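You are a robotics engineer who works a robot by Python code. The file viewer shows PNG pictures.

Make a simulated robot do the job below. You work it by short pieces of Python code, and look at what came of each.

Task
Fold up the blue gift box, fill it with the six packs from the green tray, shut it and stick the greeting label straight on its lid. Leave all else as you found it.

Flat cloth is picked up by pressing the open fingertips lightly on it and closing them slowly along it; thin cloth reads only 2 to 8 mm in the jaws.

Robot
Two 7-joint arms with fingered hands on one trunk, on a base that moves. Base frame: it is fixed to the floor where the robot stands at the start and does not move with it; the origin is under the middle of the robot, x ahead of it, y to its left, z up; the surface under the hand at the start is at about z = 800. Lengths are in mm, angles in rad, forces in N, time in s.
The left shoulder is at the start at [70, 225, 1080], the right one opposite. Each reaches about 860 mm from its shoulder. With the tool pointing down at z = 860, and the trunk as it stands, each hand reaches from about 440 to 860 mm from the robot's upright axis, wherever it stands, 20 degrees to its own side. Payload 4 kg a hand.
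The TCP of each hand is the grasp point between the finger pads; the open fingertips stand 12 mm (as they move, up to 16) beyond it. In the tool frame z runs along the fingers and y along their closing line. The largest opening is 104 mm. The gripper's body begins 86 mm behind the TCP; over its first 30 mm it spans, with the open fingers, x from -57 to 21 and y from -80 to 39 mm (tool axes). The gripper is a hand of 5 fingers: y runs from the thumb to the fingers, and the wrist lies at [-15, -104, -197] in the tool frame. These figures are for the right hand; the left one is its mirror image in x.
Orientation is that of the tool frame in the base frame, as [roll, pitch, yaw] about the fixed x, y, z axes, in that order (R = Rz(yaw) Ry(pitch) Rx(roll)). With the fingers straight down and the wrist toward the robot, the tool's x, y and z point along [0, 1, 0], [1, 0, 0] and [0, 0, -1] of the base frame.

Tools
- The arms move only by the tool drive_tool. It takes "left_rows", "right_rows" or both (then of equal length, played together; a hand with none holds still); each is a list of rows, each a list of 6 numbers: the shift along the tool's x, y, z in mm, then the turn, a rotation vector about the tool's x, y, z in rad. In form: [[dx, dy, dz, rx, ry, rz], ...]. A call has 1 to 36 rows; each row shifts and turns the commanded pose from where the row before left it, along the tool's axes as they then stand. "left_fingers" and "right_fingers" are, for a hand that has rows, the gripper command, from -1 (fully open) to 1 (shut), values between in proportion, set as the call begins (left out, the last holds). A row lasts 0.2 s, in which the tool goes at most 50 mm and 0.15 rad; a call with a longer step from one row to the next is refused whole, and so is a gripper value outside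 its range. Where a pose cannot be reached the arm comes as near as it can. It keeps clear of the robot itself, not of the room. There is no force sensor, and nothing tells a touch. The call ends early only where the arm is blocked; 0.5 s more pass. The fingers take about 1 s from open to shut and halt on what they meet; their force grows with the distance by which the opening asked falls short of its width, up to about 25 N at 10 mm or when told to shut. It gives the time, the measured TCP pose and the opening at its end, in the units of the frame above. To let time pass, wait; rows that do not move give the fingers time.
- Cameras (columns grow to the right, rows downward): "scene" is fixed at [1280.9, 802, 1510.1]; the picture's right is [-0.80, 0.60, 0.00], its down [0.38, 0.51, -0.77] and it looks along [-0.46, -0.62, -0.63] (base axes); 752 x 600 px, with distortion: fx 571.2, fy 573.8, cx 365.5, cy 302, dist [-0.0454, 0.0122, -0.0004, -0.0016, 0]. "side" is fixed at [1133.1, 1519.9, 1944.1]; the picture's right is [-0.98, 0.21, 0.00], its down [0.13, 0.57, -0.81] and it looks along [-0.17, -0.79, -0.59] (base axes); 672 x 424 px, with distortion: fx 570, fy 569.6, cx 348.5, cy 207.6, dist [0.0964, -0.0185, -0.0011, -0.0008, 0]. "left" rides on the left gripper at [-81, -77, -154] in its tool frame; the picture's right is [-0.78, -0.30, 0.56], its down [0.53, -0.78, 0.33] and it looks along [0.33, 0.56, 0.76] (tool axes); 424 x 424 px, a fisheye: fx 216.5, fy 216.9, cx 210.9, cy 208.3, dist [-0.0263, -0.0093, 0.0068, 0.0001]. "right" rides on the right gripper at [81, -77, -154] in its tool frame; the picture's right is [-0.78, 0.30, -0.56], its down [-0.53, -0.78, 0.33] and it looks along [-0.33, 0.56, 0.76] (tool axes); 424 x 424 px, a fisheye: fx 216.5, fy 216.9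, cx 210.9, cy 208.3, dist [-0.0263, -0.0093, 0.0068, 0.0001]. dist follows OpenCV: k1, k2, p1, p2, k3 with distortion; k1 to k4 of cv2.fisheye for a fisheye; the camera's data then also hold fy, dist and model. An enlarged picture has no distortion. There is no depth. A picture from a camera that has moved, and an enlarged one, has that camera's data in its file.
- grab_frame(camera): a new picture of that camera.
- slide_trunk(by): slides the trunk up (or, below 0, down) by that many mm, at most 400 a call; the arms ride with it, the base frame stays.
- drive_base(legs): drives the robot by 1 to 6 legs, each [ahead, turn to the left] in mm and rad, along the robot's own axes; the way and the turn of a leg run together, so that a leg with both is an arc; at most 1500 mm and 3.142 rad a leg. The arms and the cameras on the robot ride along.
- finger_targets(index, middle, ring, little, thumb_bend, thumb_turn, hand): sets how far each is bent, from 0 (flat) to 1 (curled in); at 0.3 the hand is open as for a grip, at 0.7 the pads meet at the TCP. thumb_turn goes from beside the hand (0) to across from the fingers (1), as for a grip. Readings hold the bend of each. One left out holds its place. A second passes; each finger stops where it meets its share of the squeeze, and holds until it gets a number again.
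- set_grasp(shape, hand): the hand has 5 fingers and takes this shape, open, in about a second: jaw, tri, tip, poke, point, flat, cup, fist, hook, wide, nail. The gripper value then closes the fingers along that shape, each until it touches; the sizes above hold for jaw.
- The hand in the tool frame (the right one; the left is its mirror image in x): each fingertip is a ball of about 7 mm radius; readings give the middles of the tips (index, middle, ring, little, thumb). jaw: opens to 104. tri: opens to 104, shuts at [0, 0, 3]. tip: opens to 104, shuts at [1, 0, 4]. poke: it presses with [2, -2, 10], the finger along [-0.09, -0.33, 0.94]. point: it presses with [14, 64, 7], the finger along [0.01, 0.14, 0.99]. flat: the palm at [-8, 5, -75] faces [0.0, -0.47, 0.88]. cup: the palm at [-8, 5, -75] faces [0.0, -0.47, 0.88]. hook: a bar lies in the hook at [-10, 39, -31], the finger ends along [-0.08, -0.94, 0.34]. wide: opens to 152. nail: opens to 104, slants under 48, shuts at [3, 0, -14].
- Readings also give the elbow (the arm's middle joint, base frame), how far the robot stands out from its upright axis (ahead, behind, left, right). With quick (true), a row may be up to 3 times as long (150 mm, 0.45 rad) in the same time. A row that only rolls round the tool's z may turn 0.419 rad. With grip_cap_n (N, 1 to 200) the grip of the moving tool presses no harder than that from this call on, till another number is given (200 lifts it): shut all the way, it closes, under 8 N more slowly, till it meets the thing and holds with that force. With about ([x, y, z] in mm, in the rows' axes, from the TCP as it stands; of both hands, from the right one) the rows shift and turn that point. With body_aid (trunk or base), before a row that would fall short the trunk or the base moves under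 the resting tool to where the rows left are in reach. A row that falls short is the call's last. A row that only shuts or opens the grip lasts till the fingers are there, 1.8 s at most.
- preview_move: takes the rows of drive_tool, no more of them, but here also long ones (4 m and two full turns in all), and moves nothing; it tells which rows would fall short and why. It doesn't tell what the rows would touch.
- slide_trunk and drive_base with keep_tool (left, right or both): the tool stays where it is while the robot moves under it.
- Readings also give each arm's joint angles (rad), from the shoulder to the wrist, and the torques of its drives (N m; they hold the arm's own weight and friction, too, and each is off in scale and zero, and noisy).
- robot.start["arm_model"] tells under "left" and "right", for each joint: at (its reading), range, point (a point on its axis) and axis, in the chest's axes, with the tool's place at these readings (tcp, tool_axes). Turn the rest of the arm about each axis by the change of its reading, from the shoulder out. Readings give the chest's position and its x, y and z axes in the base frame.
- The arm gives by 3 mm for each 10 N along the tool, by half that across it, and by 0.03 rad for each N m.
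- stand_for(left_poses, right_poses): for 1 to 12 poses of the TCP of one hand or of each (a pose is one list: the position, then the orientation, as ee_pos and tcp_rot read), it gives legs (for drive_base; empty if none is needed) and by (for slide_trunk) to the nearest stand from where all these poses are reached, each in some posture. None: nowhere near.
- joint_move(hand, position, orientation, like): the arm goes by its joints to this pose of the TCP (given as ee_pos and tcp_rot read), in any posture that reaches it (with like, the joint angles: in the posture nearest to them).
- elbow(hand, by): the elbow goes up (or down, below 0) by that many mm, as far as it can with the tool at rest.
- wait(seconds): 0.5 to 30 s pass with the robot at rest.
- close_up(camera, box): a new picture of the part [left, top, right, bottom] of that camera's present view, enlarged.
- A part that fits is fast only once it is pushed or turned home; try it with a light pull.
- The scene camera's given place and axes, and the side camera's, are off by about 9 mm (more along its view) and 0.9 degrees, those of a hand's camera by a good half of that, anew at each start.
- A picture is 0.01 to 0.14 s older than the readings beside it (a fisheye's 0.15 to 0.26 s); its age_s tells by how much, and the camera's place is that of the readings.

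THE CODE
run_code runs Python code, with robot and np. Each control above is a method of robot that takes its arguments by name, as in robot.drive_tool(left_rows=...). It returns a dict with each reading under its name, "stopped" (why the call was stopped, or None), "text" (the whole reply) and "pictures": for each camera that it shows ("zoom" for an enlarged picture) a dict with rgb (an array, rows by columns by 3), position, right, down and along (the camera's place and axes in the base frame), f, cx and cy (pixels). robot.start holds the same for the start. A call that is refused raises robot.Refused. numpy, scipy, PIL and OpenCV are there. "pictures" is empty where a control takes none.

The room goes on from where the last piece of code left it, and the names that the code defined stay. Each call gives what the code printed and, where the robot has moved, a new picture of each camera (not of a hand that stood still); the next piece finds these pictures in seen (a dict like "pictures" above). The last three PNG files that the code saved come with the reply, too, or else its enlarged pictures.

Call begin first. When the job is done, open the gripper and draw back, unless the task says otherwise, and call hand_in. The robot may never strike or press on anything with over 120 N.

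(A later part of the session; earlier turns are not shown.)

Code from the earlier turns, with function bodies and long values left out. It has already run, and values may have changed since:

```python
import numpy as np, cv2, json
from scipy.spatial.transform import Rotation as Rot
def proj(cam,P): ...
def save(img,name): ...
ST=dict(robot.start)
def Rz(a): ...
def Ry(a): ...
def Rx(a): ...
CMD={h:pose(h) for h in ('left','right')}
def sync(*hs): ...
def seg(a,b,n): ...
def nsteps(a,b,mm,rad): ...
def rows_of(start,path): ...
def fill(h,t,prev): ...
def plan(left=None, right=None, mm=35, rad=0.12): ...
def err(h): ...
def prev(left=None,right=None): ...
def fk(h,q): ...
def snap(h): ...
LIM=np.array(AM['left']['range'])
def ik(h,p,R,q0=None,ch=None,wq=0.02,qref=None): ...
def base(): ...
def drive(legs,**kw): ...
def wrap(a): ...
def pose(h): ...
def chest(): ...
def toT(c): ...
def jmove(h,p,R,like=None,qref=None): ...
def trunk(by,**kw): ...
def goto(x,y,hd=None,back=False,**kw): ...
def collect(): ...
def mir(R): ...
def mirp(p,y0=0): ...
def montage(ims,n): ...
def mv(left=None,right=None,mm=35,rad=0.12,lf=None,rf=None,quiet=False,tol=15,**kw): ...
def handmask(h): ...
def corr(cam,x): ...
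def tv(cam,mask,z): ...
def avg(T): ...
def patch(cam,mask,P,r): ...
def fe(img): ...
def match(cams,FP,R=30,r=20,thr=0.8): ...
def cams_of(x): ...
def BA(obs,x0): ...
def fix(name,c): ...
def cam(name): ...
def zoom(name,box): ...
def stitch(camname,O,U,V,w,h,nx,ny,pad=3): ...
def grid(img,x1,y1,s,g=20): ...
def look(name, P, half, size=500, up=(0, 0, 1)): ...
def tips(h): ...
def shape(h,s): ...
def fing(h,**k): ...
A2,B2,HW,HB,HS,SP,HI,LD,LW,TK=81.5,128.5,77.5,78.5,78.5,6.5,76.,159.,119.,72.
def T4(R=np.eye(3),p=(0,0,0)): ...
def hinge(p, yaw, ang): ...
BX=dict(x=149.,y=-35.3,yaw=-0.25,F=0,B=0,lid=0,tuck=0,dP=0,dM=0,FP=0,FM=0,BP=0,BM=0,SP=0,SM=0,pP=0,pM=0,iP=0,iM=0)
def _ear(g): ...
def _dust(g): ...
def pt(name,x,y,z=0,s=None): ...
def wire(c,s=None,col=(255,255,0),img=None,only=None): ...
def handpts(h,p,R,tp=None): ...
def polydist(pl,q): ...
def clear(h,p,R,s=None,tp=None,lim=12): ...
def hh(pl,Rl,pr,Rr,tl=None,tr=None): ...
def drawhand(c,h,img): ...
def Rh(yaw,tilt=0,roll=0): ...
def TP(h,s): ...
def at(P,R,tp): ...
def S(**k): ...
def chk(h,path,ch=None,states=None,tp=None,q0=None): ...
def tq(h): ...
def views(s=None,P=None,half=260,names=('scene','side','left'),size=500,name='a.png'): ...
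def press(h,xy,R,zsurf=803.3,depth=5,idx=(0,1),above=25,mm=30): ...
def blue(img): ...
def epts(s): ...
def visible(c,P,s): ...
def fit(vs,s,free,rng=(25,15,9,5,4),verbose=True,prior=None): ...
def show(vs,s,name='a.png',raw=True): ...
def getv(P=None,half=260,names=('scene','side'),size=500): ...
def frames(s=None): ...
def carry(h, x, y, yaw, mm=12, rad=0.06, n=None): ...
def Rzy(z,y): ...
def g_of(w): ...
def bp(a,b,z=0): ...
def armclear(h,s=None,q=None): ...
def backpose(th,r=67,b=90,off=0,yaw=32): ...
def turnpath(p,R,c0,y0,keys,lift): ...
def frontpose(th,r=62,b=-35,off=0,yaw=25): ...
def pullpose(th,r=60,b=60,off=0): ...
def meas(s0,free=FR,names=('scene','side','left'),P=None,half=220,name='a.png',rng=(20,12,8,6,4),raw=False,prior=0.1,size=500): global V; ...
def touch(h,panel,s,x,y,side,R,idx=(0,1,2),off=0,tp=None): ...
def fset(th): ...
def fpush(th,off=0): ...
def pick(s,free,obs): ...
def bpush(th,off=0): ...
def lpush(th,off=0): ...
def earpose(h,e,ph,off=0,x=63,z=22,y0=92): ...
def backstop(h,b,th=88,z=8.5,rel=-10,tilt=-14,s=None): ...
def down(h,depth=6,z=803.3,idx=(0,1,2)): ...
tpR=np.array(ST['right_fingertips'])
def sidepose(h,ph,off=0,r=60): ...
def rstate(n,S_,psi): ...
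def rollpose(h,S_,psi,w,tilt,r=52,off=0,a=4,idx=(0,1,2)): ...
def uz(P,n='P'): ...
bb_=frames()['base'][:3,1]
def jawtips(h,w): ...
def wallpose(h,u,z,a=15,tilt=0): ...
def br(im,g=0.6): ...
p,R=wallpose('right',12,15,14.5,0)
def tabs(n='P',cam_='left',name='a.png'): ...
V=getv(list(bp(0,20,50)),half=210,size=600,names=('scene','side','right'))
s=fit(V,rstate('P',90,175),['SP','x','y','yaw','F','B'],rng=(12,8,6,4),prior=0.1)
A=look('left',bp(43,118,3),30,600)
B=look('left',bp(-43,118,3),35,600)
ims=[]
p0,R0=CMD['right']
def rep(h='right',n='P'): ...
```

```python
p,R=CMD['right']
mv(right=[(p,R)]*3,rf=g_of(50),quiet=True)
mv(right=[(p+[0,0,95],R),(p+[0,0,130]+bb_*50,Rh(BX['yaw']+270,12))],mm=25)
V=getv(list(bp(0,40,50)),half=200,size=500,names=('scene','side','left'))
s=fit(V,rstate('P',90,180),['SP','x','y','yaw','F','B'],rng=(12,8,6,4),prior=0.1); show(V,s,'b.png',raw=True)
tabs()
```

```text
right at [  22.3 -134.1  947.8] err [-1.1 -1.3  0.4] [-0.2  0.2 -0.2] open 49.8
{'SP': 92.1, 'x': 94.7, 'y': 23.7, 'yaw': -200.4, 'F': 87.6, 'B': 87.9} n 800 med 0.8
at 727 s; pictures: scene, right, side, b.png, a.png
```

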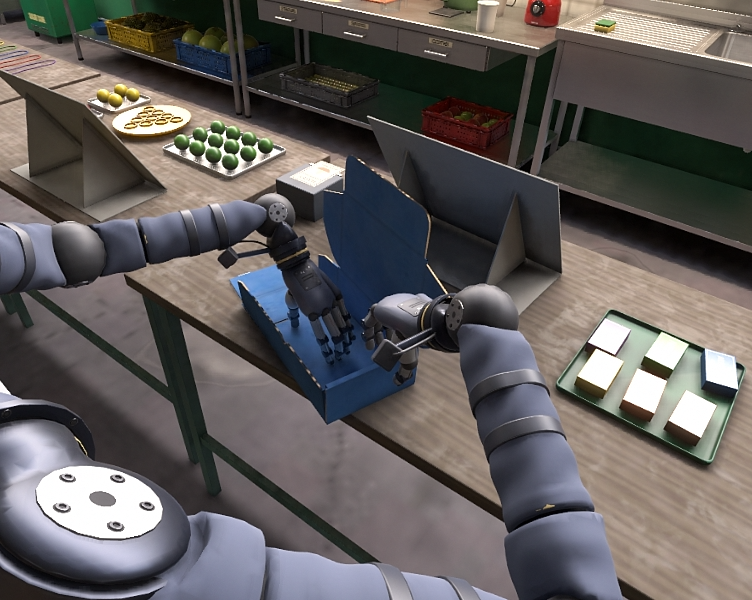

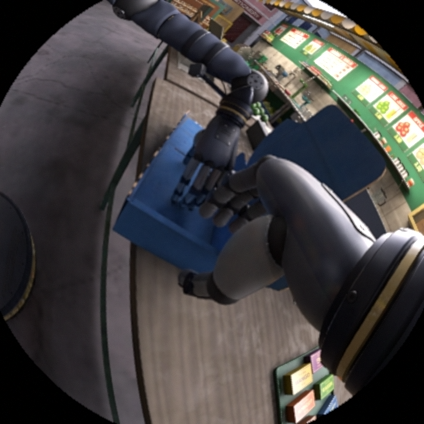

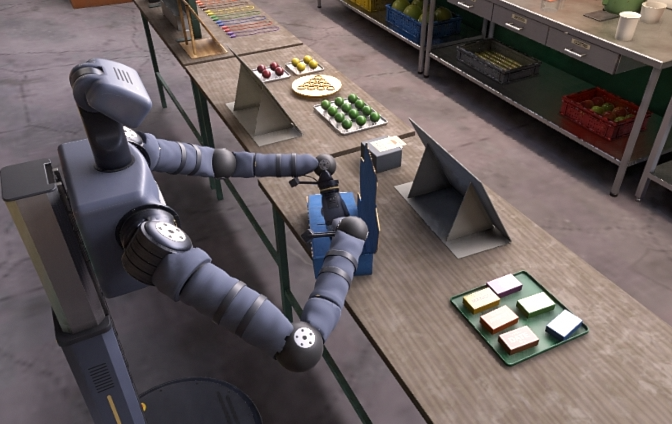

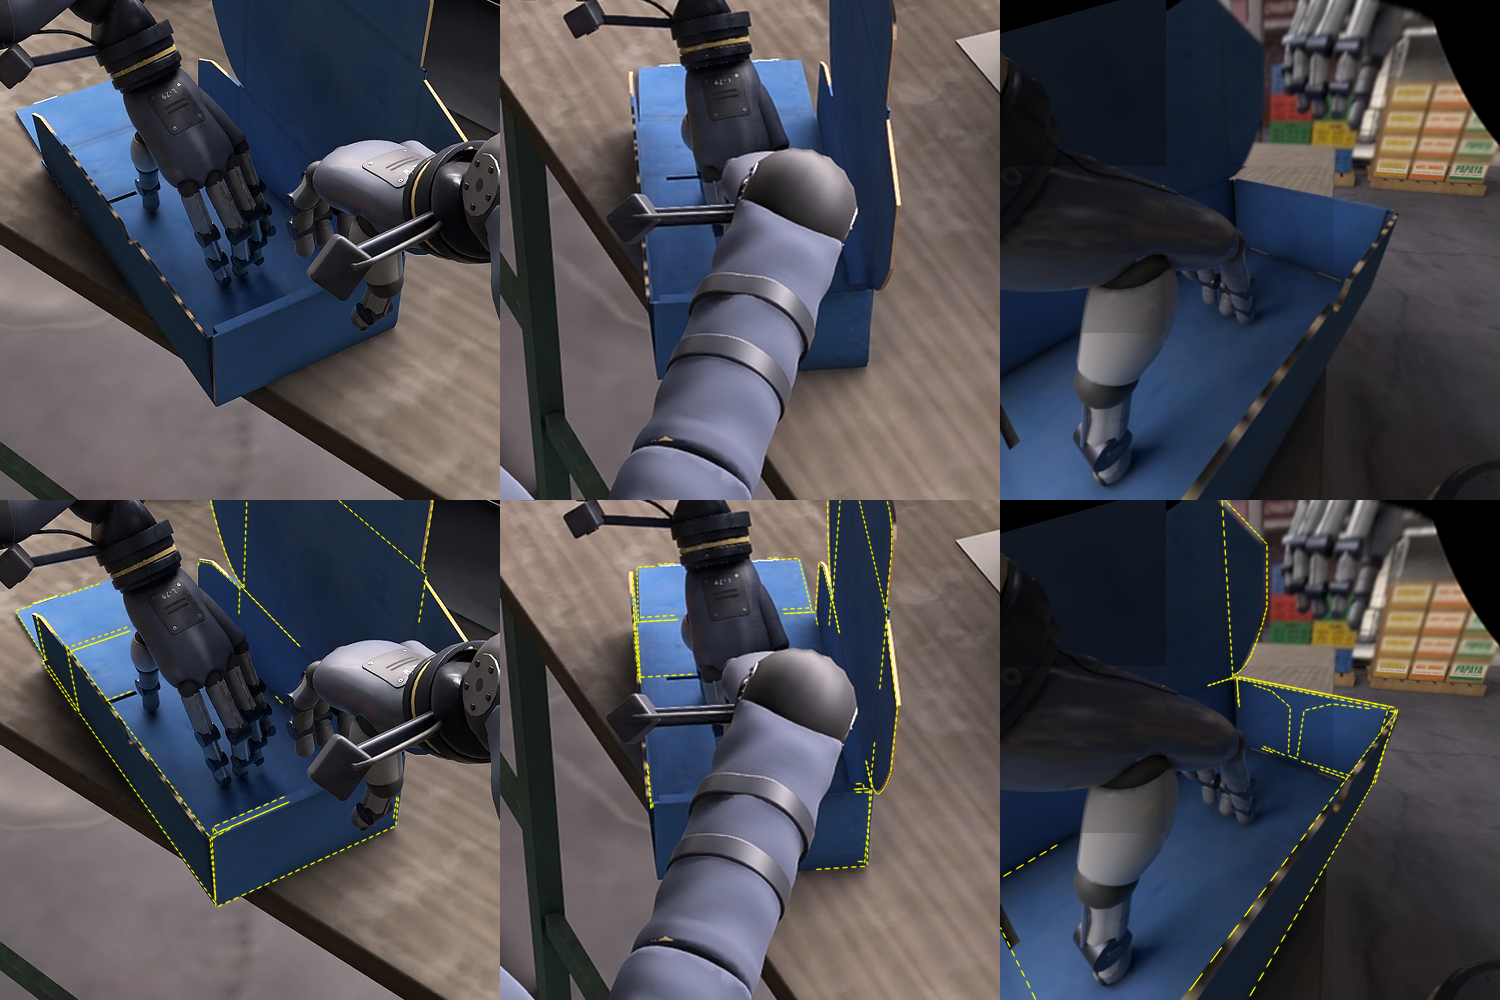

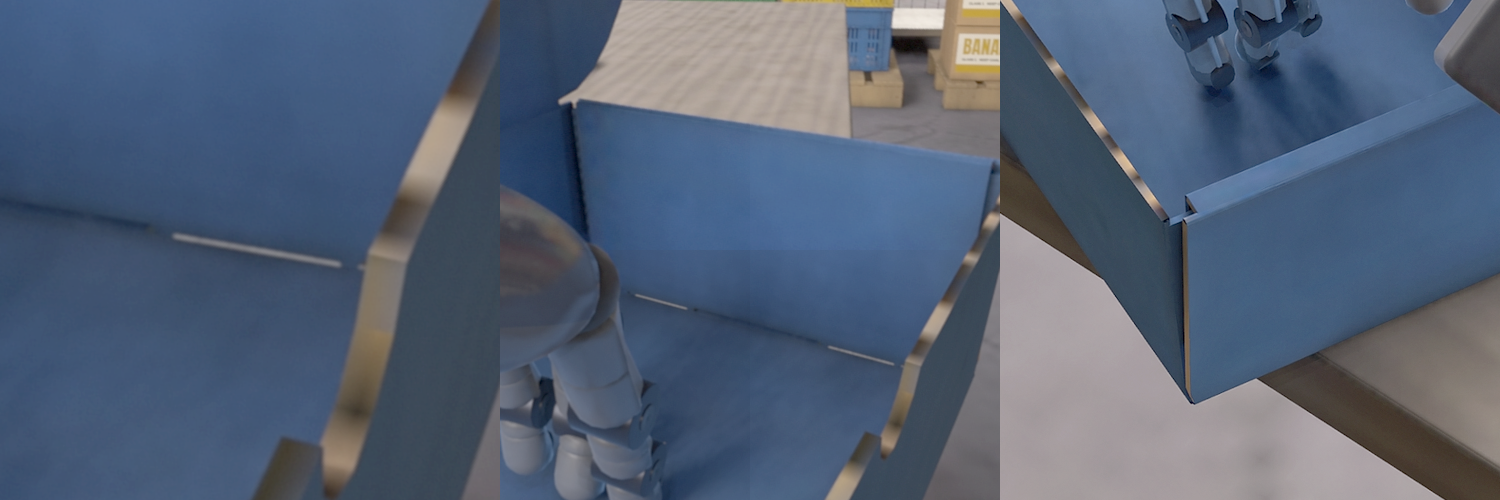

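```python
BX.update({k:s[k] for k in ('x','y','yaw','F','B')}); BX.update(SP=90,pP=90,iP=90,FP=90,BP=90)
p,R=wallpose('right',3.3,45,10,0)
mv(right=[(p+[0,0,70],R),(p,R)],mm=25,quiet=True)
mv(right=[(p,R)]*6,rf=1,grip_cap_n=25); rep()
pl,Rl=CMD['left']; print(pl,np.round(Rl,2))
def boxpath(h,p,R,goal,n=6):
    out=[]; c0=np.array([BX['x'],BX['y'],0]); 
    for t in np.linspace(0,1,n+1)[1:]:
        c=c0+(np.array([goal[0],goal[1],0])-c0)*t; Q=Rz((goal[2]-BX['yaw'])*t)
        out.append((c+Q@(p-c0),Q@R))
    return out
path=boxpath('right',p,R,(95,-69,-160)); 
q=np.array(ST['right_joint angles'])
for P_,R_ in path:
    q,e1,e2,el=ik('right',P_,R_,q0=q); print(np.round(P_),np.round(q,2).tolist(),round(e1),round(e2),np.round(el))
print(LIM.T)
```

```text
right at [ 41.8 -90.8 848.6] err [ 0.1 -0.7  0.6] [0.  0.2 0. ] open 7.8
 open 7.8 [[16.5, 14.9, 41.8], [-0.6, 16.1, 42.4], [-17.4, 15.2, 45.6], [10.2, -2.9, 43.6]] [0.66, 0.66, 0.66, 0.67, 0.69, 1.0]
[ 95.4  70.6 806.2] [[ 1.  -0.2  0.1]
 [-0.2 -1.  -0. ]
 [ 0.1  0.  -1. ]]
[  56. -111.  848.] [0.76, 0.49, -0.77, 1.49, 1.25, -1.28, -0.71] 0 0 [-209. -386.  994.]
[  70. -130.  848.] [0.79, 0.46, -0.72, 1.37, 1.31, -1.37, -0.92] 0 0 [-200. -378.  999.]
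[  84. -148.  848.] [0.84, 0.42, -0.68, 1.22, 1.35, -1.46, -1.12] 0 0 [-187. -367. 1007.]
[  99. -164.  848.] [0.9, 0.38, -0.66, 1.05, 1.36, -1.55, -1.32] 0 0 [-171. -353. 1019.]
[ 114. -178.  848.] [0.98, 0.32, -0.64, 0.85, 1.34, -1.63, -1.53] 0 0 [-152. -335. 1037.]
[ 128. -190.  848.] [1.09, 0.24, -0.62, 0.57, 1.28, -1.69, -1.76] 0 0 [-131. -309. 1066.]
[[-1.2 -0.4 -2.6  0.  -2.9 -2.  -3. ]
 [ 3.   2.6  2.6  2.5  2.9  2.   3. ]]
at 735 s; pictures: scene, right, side
```

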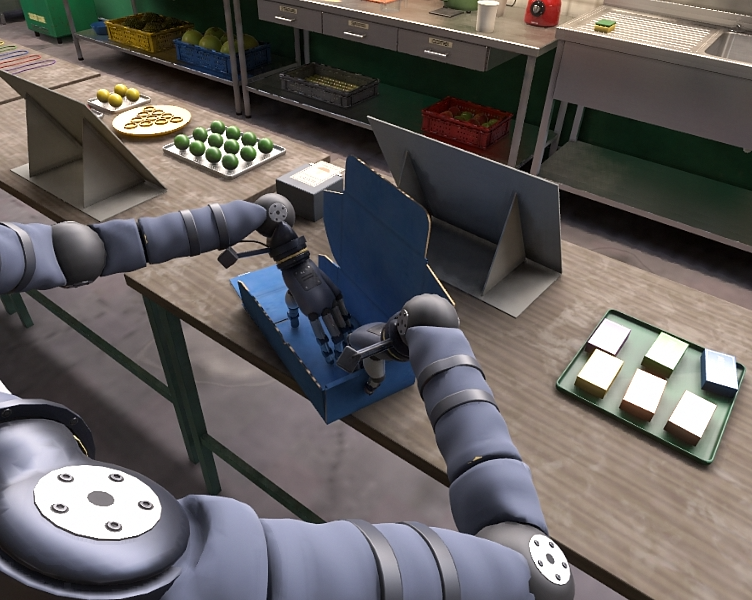

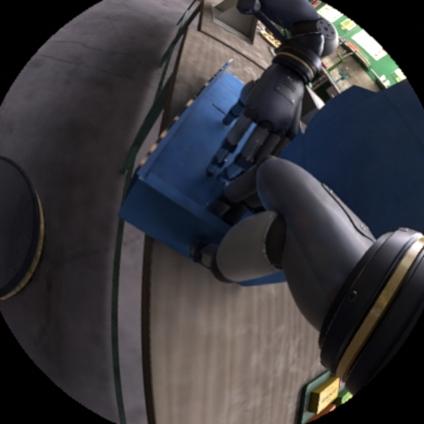

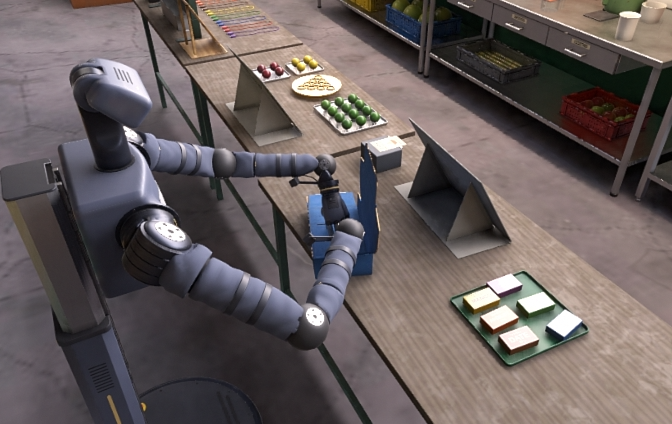

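```python
PLH=pose('left')
pl,Rl=CMD['left']
mv(left=[(pl+[0,0,15],Rl)],mm=8,quiet=True)
mv(left=[(pl+[-5,0,135],Rl),([-90,260,960],Rh(-50,10))],mm=35)
shape('left','point'); tpL=np.array(ST['left_fingertips']); print(tpL)
mv(right=path,mm=10,rad=0.04)
BX.update(x=95,y=-69,yaw=-160)
s=meas(S(),['x','y','yaw','F','B'],names=('scene','side','left'),P=list(bp(0,-40,50)),half=260)
```

```text
left at [-91.4 261.2 962.6] err [-1.4  1.2  2.6] [0.3 0.1 0.1] open 98.1
[[-13.5  62.2   1.3]
 [  9.9  -8.7 -51.3]
 [ 25.5  -9.9 -57.1]
 [ 38.1  -9.9 -60. ]
 [-16.8  37.8 -24. ]]
right at [ 128.  -190.9  849.3] err [-0.4 -0.9  1.3] [ 0.1  0.1 -0.5] open 7.3
{'x': 109.9, 'y': -65.3, 'yaw': -167.9, 'F': 84.5, 'B': 88.2} n 1003 med 0.37
at 746 s; pictures: scene, right, left, side, a.png
```

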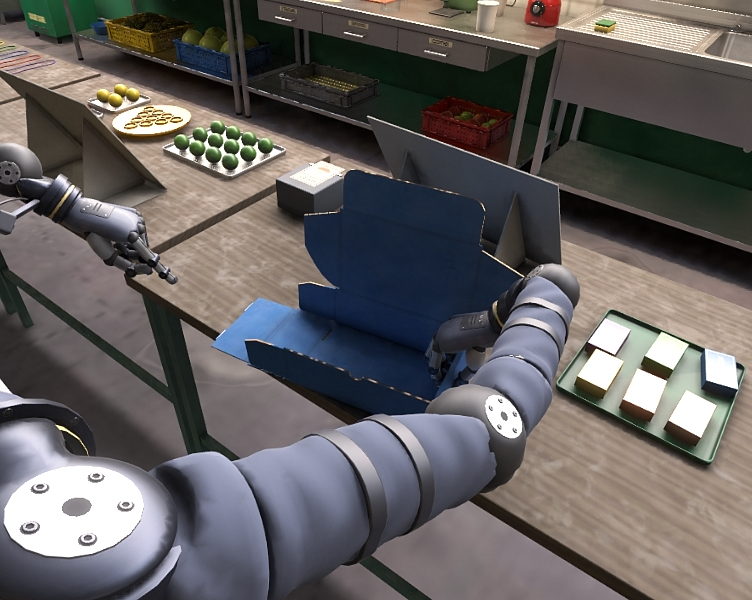

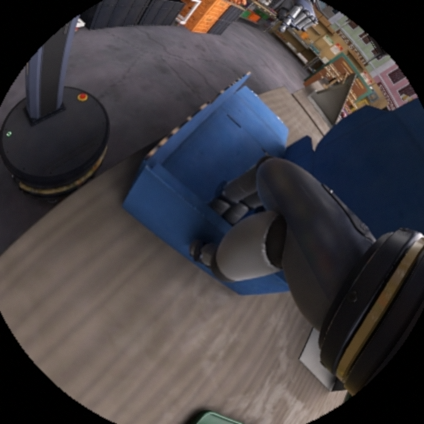

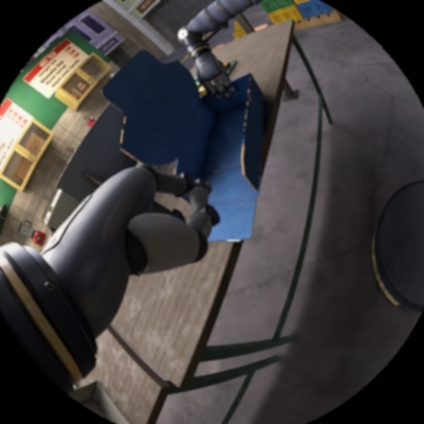

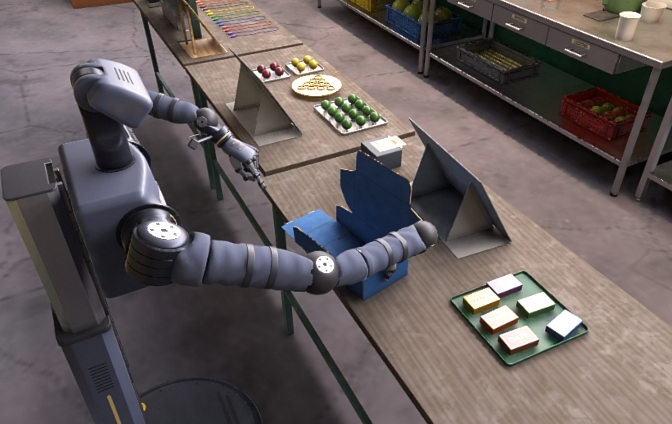

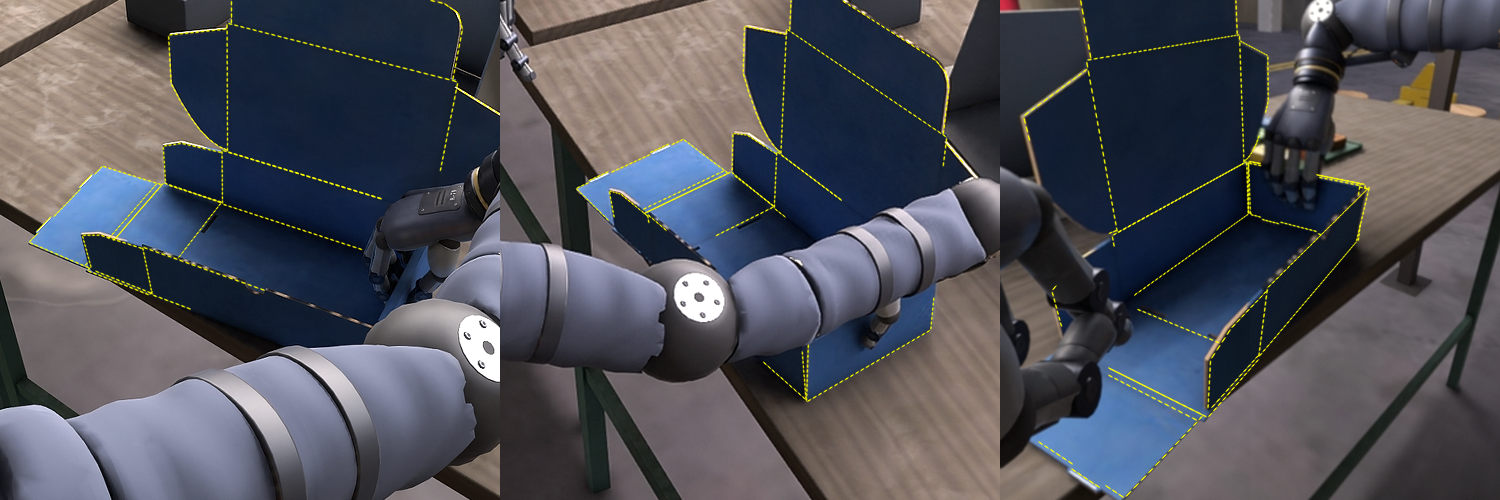

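```python
BX.update({k:s[k] for k in ('x','y','yaw','F','B')})
p,R=CMD['right']
mv(right=[(p+[-14,4,0],R),(p+[-14,4,0],Rz(8)@R)],mm=6,rad=0.03)
s=meas(S(x=90,yaw=-162),['x','y','yaw','F','B'],names=('scene','side','left'),P=list(bp(0,-40,50)),half=260)
```

```text
right at [ 114.6 -186.8  848.3] err [ 0.2 -0.7  0.3] [ 0.   0.1 -0.6] open 7.5
{'x': 83.5, 'y': -63.2, 'yaw': -162.0, 'F': 85.9, 'B': 87.9} n 1010 med 0.6
at 748 s; pictures: scene, right, side, a.png
```

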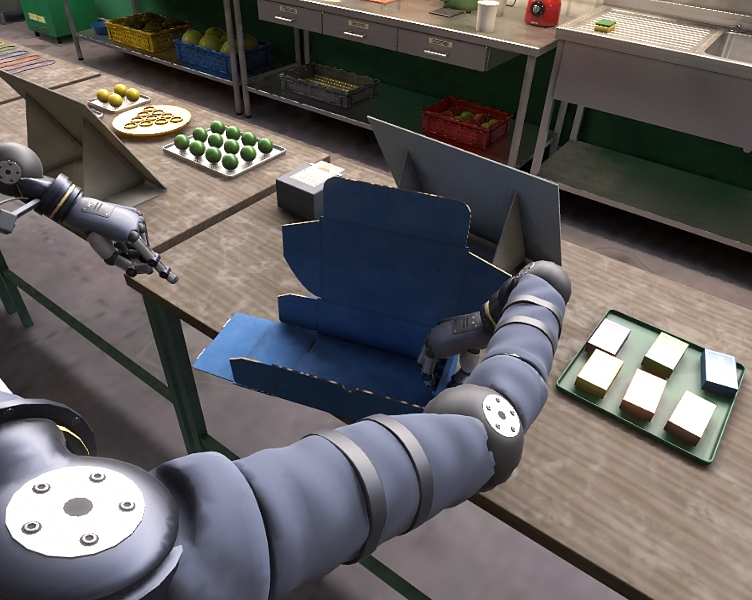

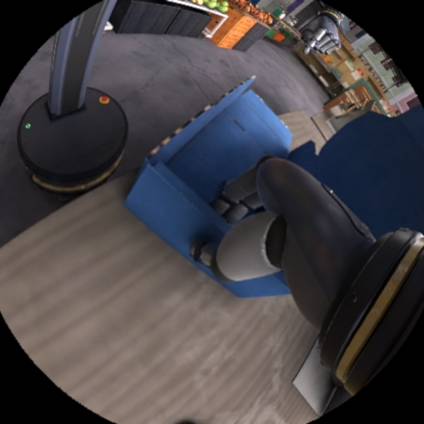

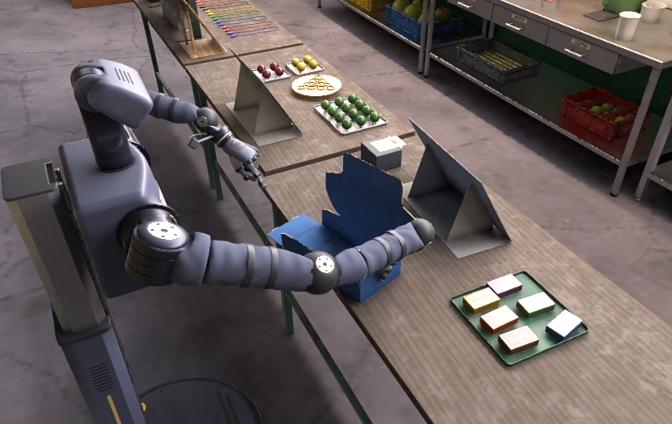

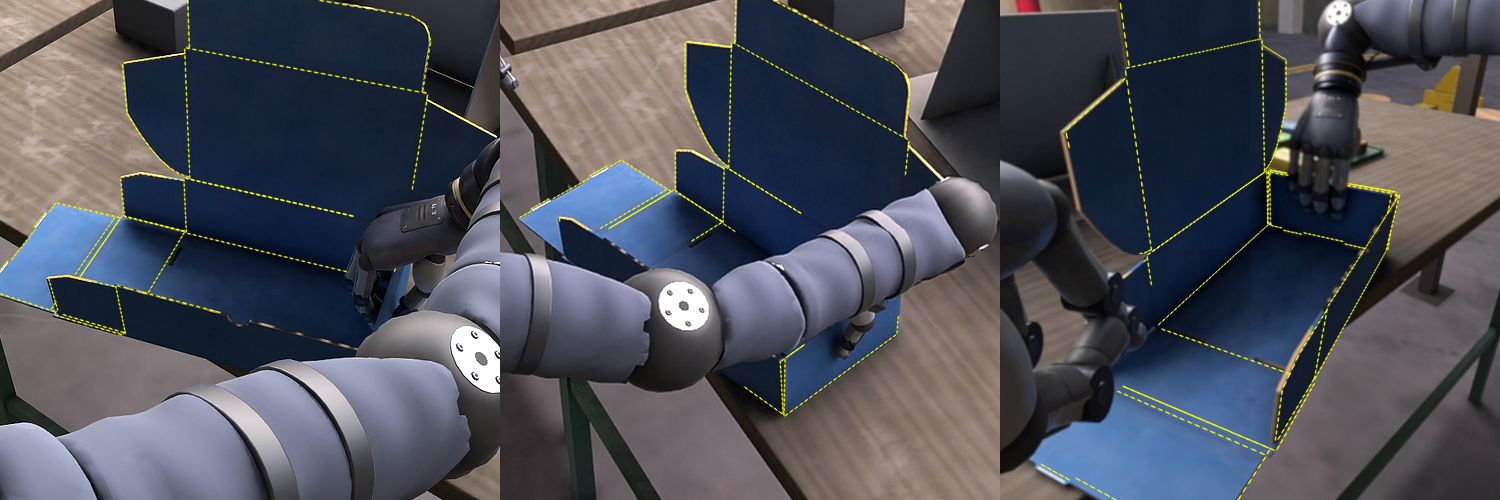

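```python
BX.update({k:s[k] for k in ('x','y','yaw','F','B')})
p,R=CMD['right']
mv(right=[(p,R)]*2,rf=g_of(45),quiet=True)
Rhold=Rz(BX['yaw']+159.6)@np.diag([1,-1,1])@PLH[1]@np.diag([-1,1,1])
mv(right=[(p+[0,0,65],R),(bp(5,40,112),Rhold)],mm=25,quiet=True)
mv(right=[(None,None)]*3,rf=g_of(94),quiet=True)
tp=np.array(ST['right_fingertips']); P_,_=at(bp(5,-20,9),Rhold,tp[:2].mean(0)); print(P_,clear('right',P_,Rhold,lim=20))
for e,phs in (('FM',(0,30,60,90,110,130)),('BM',(0,20,40,70,100,130))):
    pth=[earpose('left',e,ph,z=28) for ph in phs]; print(e)
    chk('left',pth,states=[S(**{e:ph,**({'FM':93} if e=='BM' else {})}) for ph in phs],tp=tpL)
    print([hh(*pp,P_,Rhold,tl=tpL)[0] for pp in pth])
```

```text
[ 79.9 -99.1 814.9] {'base': 'th:-1', 'table': 'th:3'}
FM
0 p [-116.  122.  823.] q [-0.03, 0.75, -0.63, 2.37, 0.14, -1.14, 0.64] e 0 0 elb [-424.  420.  950.] {'FM': 'f0:-2'}
1 p [-74. 139. 825.] q [0.15, 0.89, -0.63, 2.22, 0.54, -0.93, 0.36] e 0 0 elb [-386.  452.  986.] {'FM': 'f0:-1'}
2 p [-31. 138. 827.] q [0.36, 0.88, -0.71, 2.01, 0.93, -0.86, -0.05] e 0 0 elb [-342.  450.  999.] {'FM': 'f0:-0'}
3 p [  4. 119. 828.] q [0.48, 0.74, -0.69, 1.8, 1.21, -0.98, -0.49] e 0 0 elb [-302.  416.  982.] {'FM': 'f0:0'}
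4 p [ 20. 100. 828.] q [0.55, 0.62, -0.67, 1.66, 1.3, -1.1, -0.71] e 0 0 elb [-275.  387.  973.] {'FM': 'f0:-0'}
5 p [ 26.  78. 827.] q [0.6, 0.54, -0.68, 1.57, 1.33, -1.18, -0.84] e 0 0 elb [-256.  364.  970.] {'FM': 'f0:-0'}
[168, 153, 128, 97, 75, 56]
BM
0 p [108. 208. 823.] q [0.73, 0.52, -0.47, 1.09, 1.42, -1.36, -1.23] e 0 0 elb [-224.  360.  995.] {'BM': 'f0:-1'}
1 p [ 87. 200. 824.] q [0.67, 0.56, -0.48, 1.22, 1.43, -1.33, -1.16] e 0 0 elb [-242.  372.  987.] {'BM': 'f0:-1'}
2 p [ 70. 186. 825.] q [0.62, 0.58, -0.5, 1.33, 1.43, -1.3, -1.09] e 0 0 elb [-255.  379.  981.] {'BM': 'f0:-0'}
3 p [ 49. 155. 826.] q [0.55, 0.64, -0.57, 1.54, 1.36, -1.14, -0.84] e 0 0 elb [-277.  393.  977.] {'BM': 'f0:-0'}
4 p [ 44. 120. 826.] q [0.56, 0.65, -0.68, 1.64, 1.22, -1.01, -0.56] e 0 0 elb [-277.  395.  978.] {'BM': 'f0:-0', 'dM': 'f3:12'}
5 p [ 57.  91. 826.] q [0.61, 0.61, -0.77, 1.64, 1.08, -0.96, -0.35] e 0 0 elb [-262.  382.  978.] {'BM': 'f0:0', 'dM': 'palm:4'}
[171, 164, 149, 121, 88, 60]
at 754 s; pictures: scene, right, side
```

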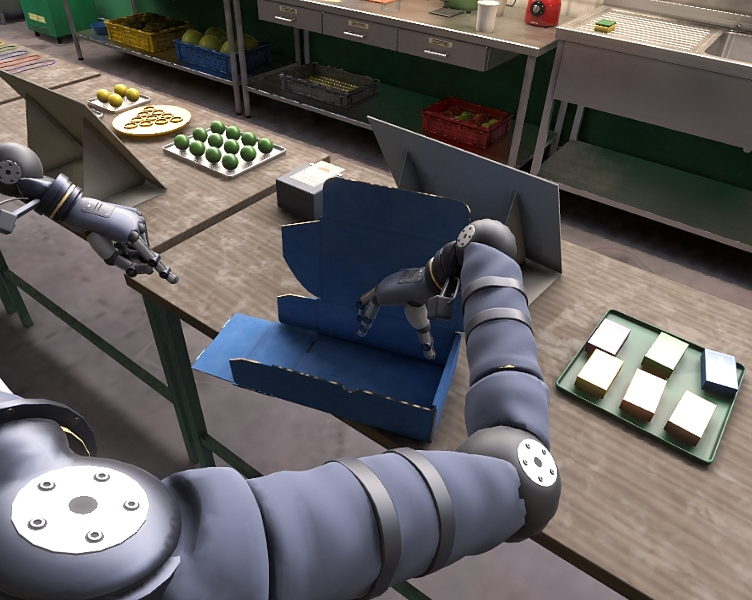

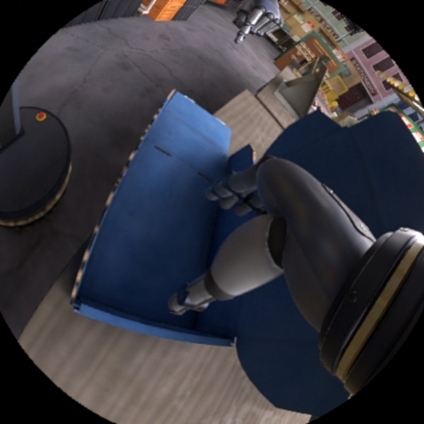

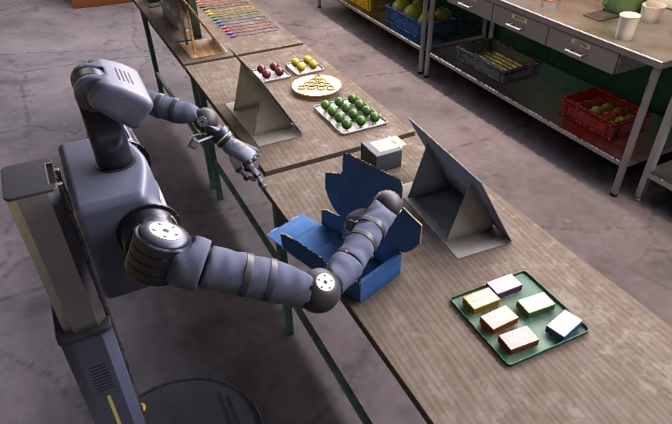

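```python
def retilt(R,deg):  # raise fingers (+) about the horizontal axis across the hand
    y=R[:,1].copy(); y[2]=0; y/=np.linalg.norm(y); return Rot.from_rotvec(np.cross(y,[0,0,1])*np.radians(deg)).as_matrix()@R
Rhold=retilt(Rhold,-2)
press('right',bp(0,-20)[:2],Rhold,depth=7,above=25)
def earpose(h,e,ph,off=0,x=63,z=28,y0=92):
    g=1 if h=='right' else -1; yb=BX['yaw']+180
    yaw=np.interp(ph,[0,60,125],[52,68,95]) if e[0]=='F' else np.interp(ph,[0,40,125],[y0,92,72])
    sg={'FP':-1,'FM':1,'BP':1,'BM':-1}[e]
    return touch(h,e,S(**{e:ph}),x,z*sg,-1,Rh(g*yaw+yb,8),idx=(0,),off=off,tp=tpR if h=='right' else tpL)
pth=[earpose('left','FM',0,off=20)]+[earpose('left','FM',ph) for ph in (0,30)]
chk('left',pth,states=[S(FM=0),S(FM=0),S(FM=30)],tp=tpL)
p,R=pth[0]
mv(left=[(p+[-5,60,60],R),(p,R)],mm=30)
s=meas(S(),['x','y','yaw','F','B'],names=('scene','side','right'),P=list(bp(0,-100,50)),half=200)
print(ST['left_joint angles'])
```

```text
right at [ 85.4 -98.8 813. ] err [ 0.8 -1.4  4.3] [ 0.9  0.3 -0.5] open 95.3
[[  70.3  -47.1  808.4]
 [  86.7  -43.9  811. ]
 [ 103.2  -39.9  812.9]
 [ 116.6  -40.8  831. ]
 [  94.5 -152.9  810.2]]
0 p [-125.  128.  822.] q [-0.01, 0.9, -0.62, 2.35, 0.39, -0.94, 0.43] e 0 0 elb [-419.  455.  984.] {}
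1 p [-106.  134.  823.] q [0.05, 0.9, -0.62, 2.3, 0.46, -0.93, 0.4] e 0 0 elb [-407.  456.  987.] {'FM': 'f0:-2'}
2 p [-67. 145. 825.] q [0.23, 0.95, -0.68, 2.15, 0.76, -0.84, 0.15] e 0 0 elb [-373.  465. 1005.] {'FM': 'f0:-1'}
left at [-126.6  126.3  823.1] err [-1.5 -1.3  1.6] [0.2 0.2 0.1] open 0.0
{'x': 82.3, 'y': -65.2, 'yaw': -161.8, 'F': 85.9, 'B': 87.7} n 769 med 0.25
[0.131, 0.993, -0.796, 2.353, 0.339, -0.906, 0.586]
at 758 s; pictures: scene, right, left, side, a.png
```

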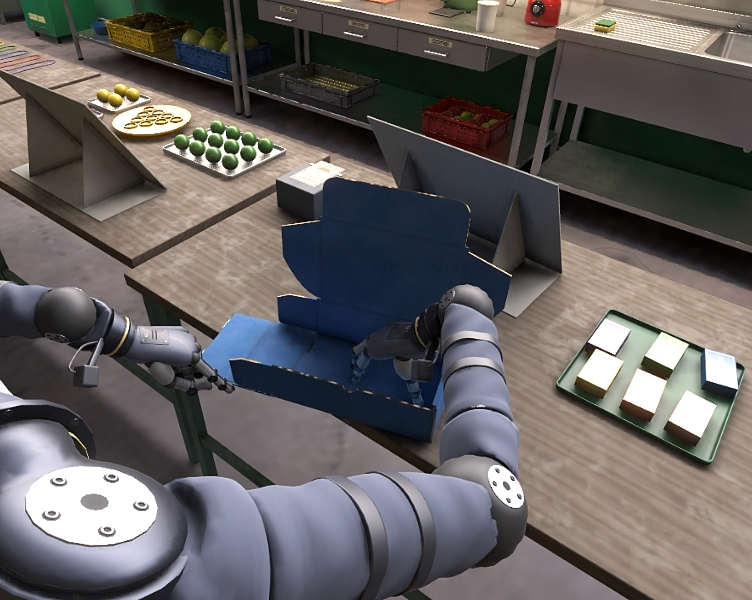

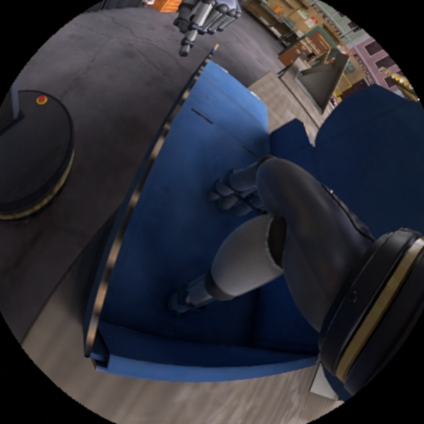

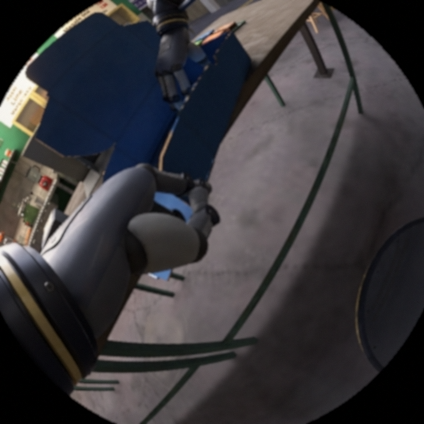

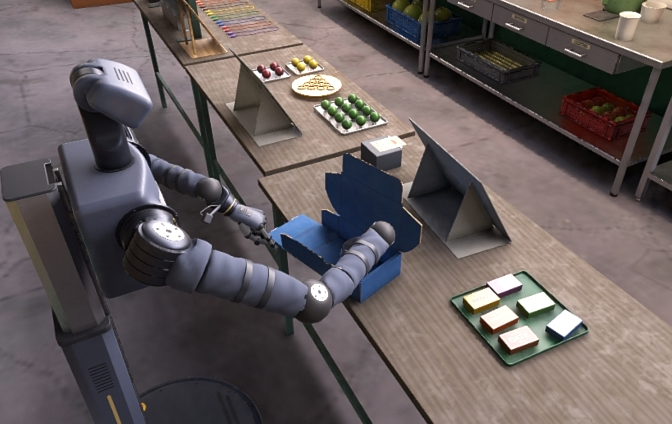

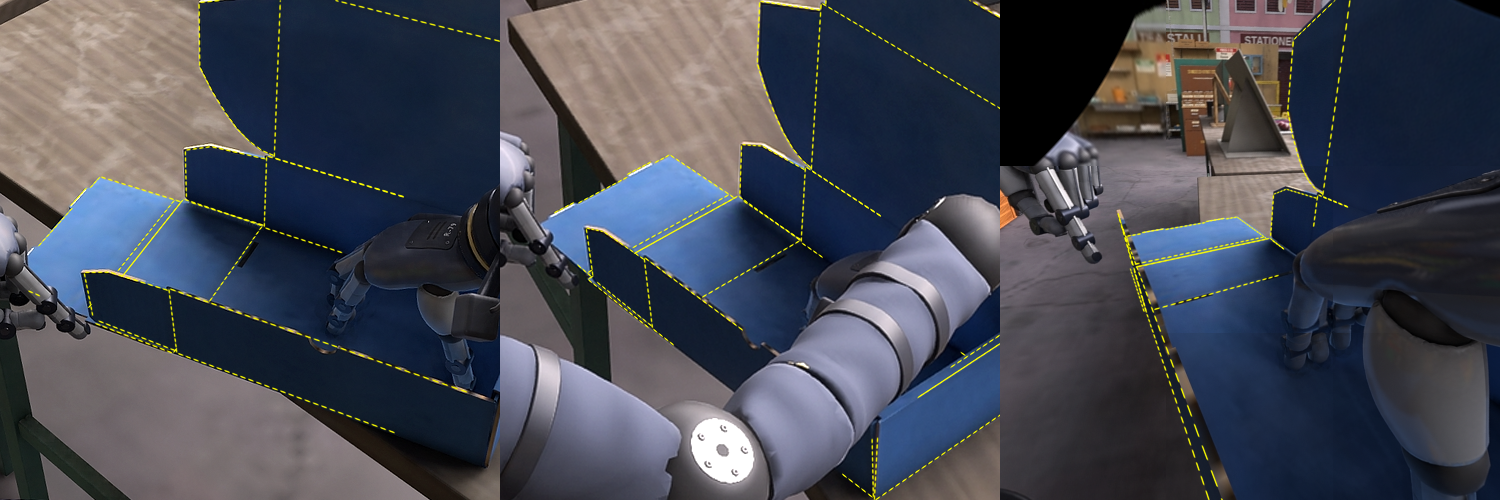

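```python
BX.update({k:s[k] for k in ('x','y','yaw','F','B')}); BX['F']=87
mv(left=[earpose('left','FM',ph) for ph in (0,15,30,45,60,75,90,105,118,128)],mm=12,rad=0.08)
s=meas(S(FM=125),['x','y','yaw','F','FM'],names=('scene','side','right'),P=list(bp(0,-100,50)),half=200,name='b.png')
mv(left=[earpose('left','FM',ph) for ph in (110,95)]+[earpose('left','FM',85,off=25)],mm=14,rad=0.08)
s=meas(dict(s,FM=93),['x','y','yaw','F','FM'],names=('scene','side','right'),P=list(bp(0,-100,50)),half=200)
```

```text
left at [ 24.1  77.5 826.6] err [-1.1 -0.9  0.1] [-0.1  0.   0.1] open 0.0
{'x': 81.8, 'y': -65.0, 'yaw': -162.0, 'F': 87.7, 'FM': 128.2} n 686 med 0.23
left at [-11.9 143.3 827. ] err [-1.6 -1.1  0.3] [ 0.1 -0.1  0.1] open 96.0
{'x': 82.0, 'y': -64.7, 'yaw': -162.0, 'F': 87.7, 'FM': 86.3} n 772 med 0.19
at 764 s; pictures: scene, left, side, b.png, a.png
```

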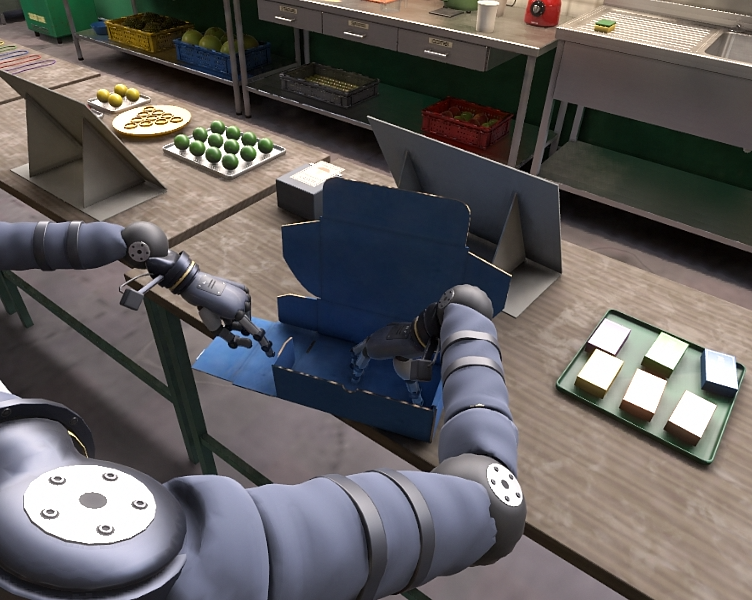

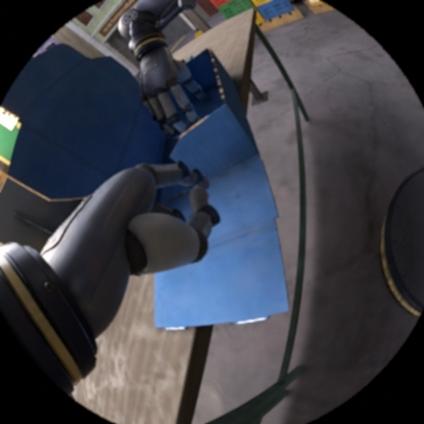

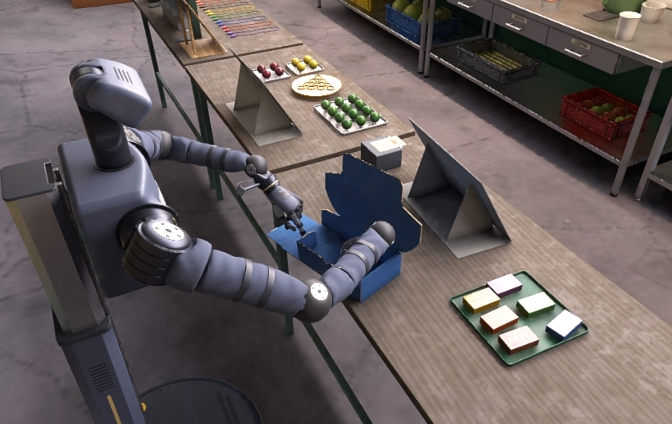

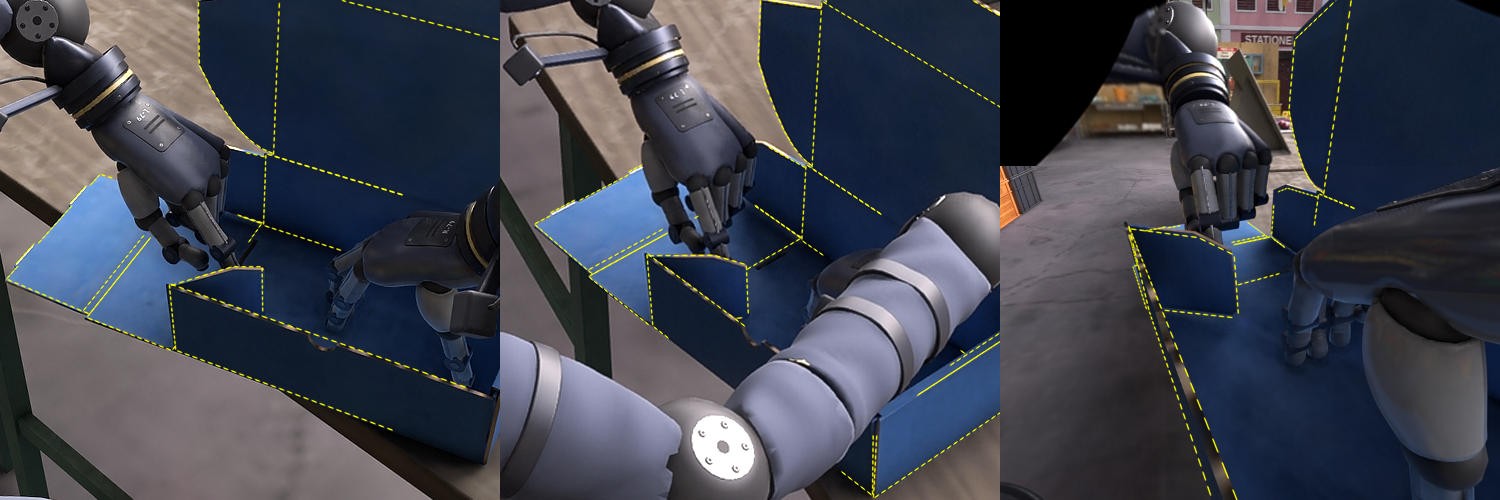

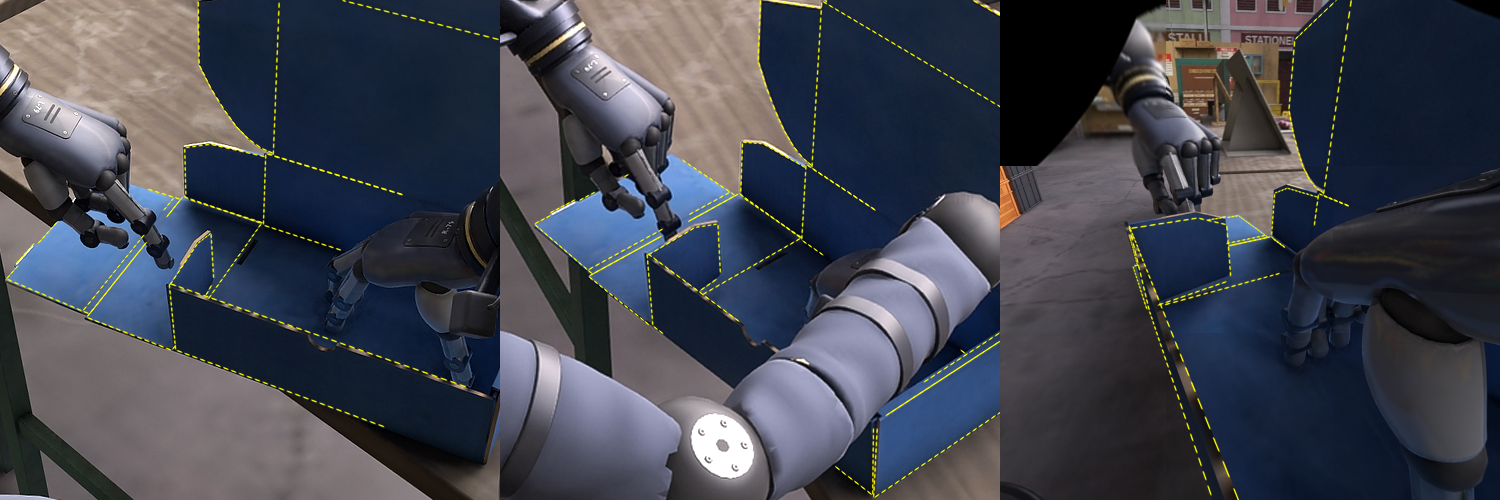

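```python
BX.update({k:s[k] for k in ('x','y','yaw','F')})
mv(left=[earpose('left','FM',ph) for ph in (88,105,120,130,137)],mm=12,rad=0.08,quiet=True)
mv(left=[earpose('left','FM',ph) for ph in (120,100)]+[earpose('left','FM',85,off=30)],mm=14,rad=0.08,quiet=True)
BX['FM']=94
pB,RB=earpose('left','BM',0,off=14)
bb_=frames()['base'][:3,1]; aa_=frames()['base'][:3,0]
p,R=CMD['left']
w=[(p-bb_*75+[0,0,8],RB),(pB-bb_*45+[0,0,4],RB),(pB,RB)]
pl=plan(left=w)['left']; print([clear('left',*x,tp=tpL,lim=10) for x in pl])
```

```text
[{}, {}, {}, {}, {}, {}, {}, {}, {}, {}]
at 769 s; pictures: scene, left, side
```

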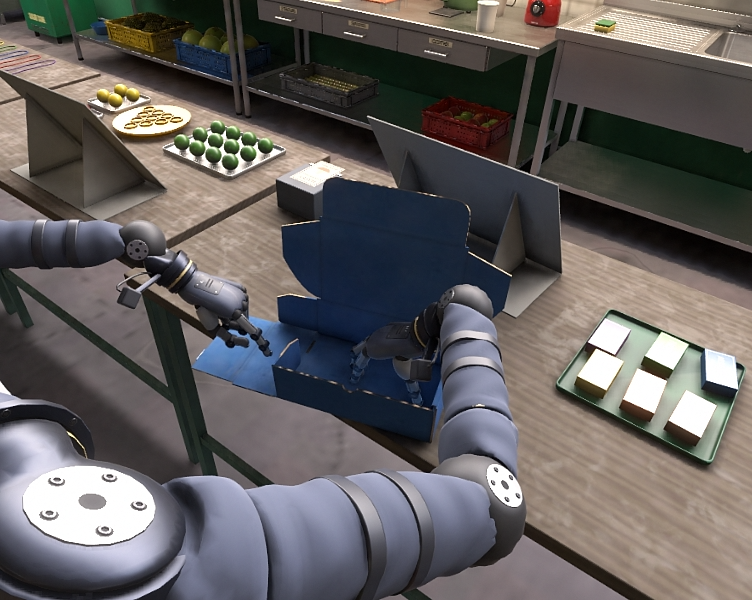

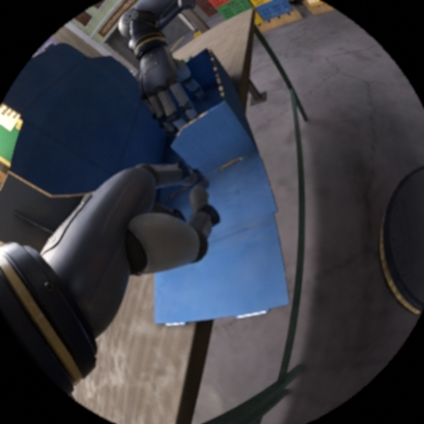

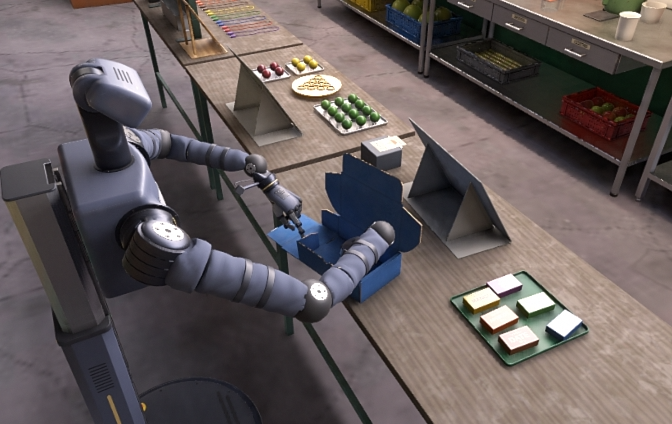

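```python
def earpose(h,e,ph,off=0,x=63,z=28,y0=92):
    g=1 if h=='right' else -1; yb=BX['yaw']+180
    yaw=np.interp(ph,[0,60,125],[52,68,95]) if e[0]=='F' else np.interp(ph,[0,40,135],[y0,92,64])
    sg={'FP':-1,'FM':1,'BP':1,'BM':-1}[e]
    return touch(h,e,S(**{e:ph}),x,z*sg,-1,Rh(g*yaw+yb,8),idx=(0,),off=off,tp=tpR if h=='right' else tpL)
print([clear('left',*earpose('left','BM',ph),S(BM=ph),tp=tpL) for ph in (70,90,110,125,135)])
mv(left=w,mm=30,quiet=True)
BX['B']=89
mv(left=[earpose('left','BM',ph) for ph in (0,15,30,45,60)],mm=10,rad=0.08)
s=meas(S(BM=55),['x','y','yaw','F','FM','B','BM'],names=('scene','side','right'),P=list(bp(0,-100,60)),half=200,raw=False)
```

```text
[{'BM': 'f0:0'}, {'BM': 'f0:0'}, {'BM': 'f0:0'}, {'FM': 'th:10', 'BM': 'f0:-0'}, {'FM': 'th:9', 'BM': 'f0:-0', 'dM': 'f3:11'}]
left at [ 48.3 164.4 824.9] err [-2.2  0.2  0.4] [0.  0.1 0.2] open 0.0
{'x': 81.9, 'y': -64.9, 'yaw': -162.0, 'F': 87.7, 'FM': 94.3, 'B': 87.9, 'BM': 62.2} n 740 med 0.23
at 774 s; pictures: scene, left, side, a.png
```

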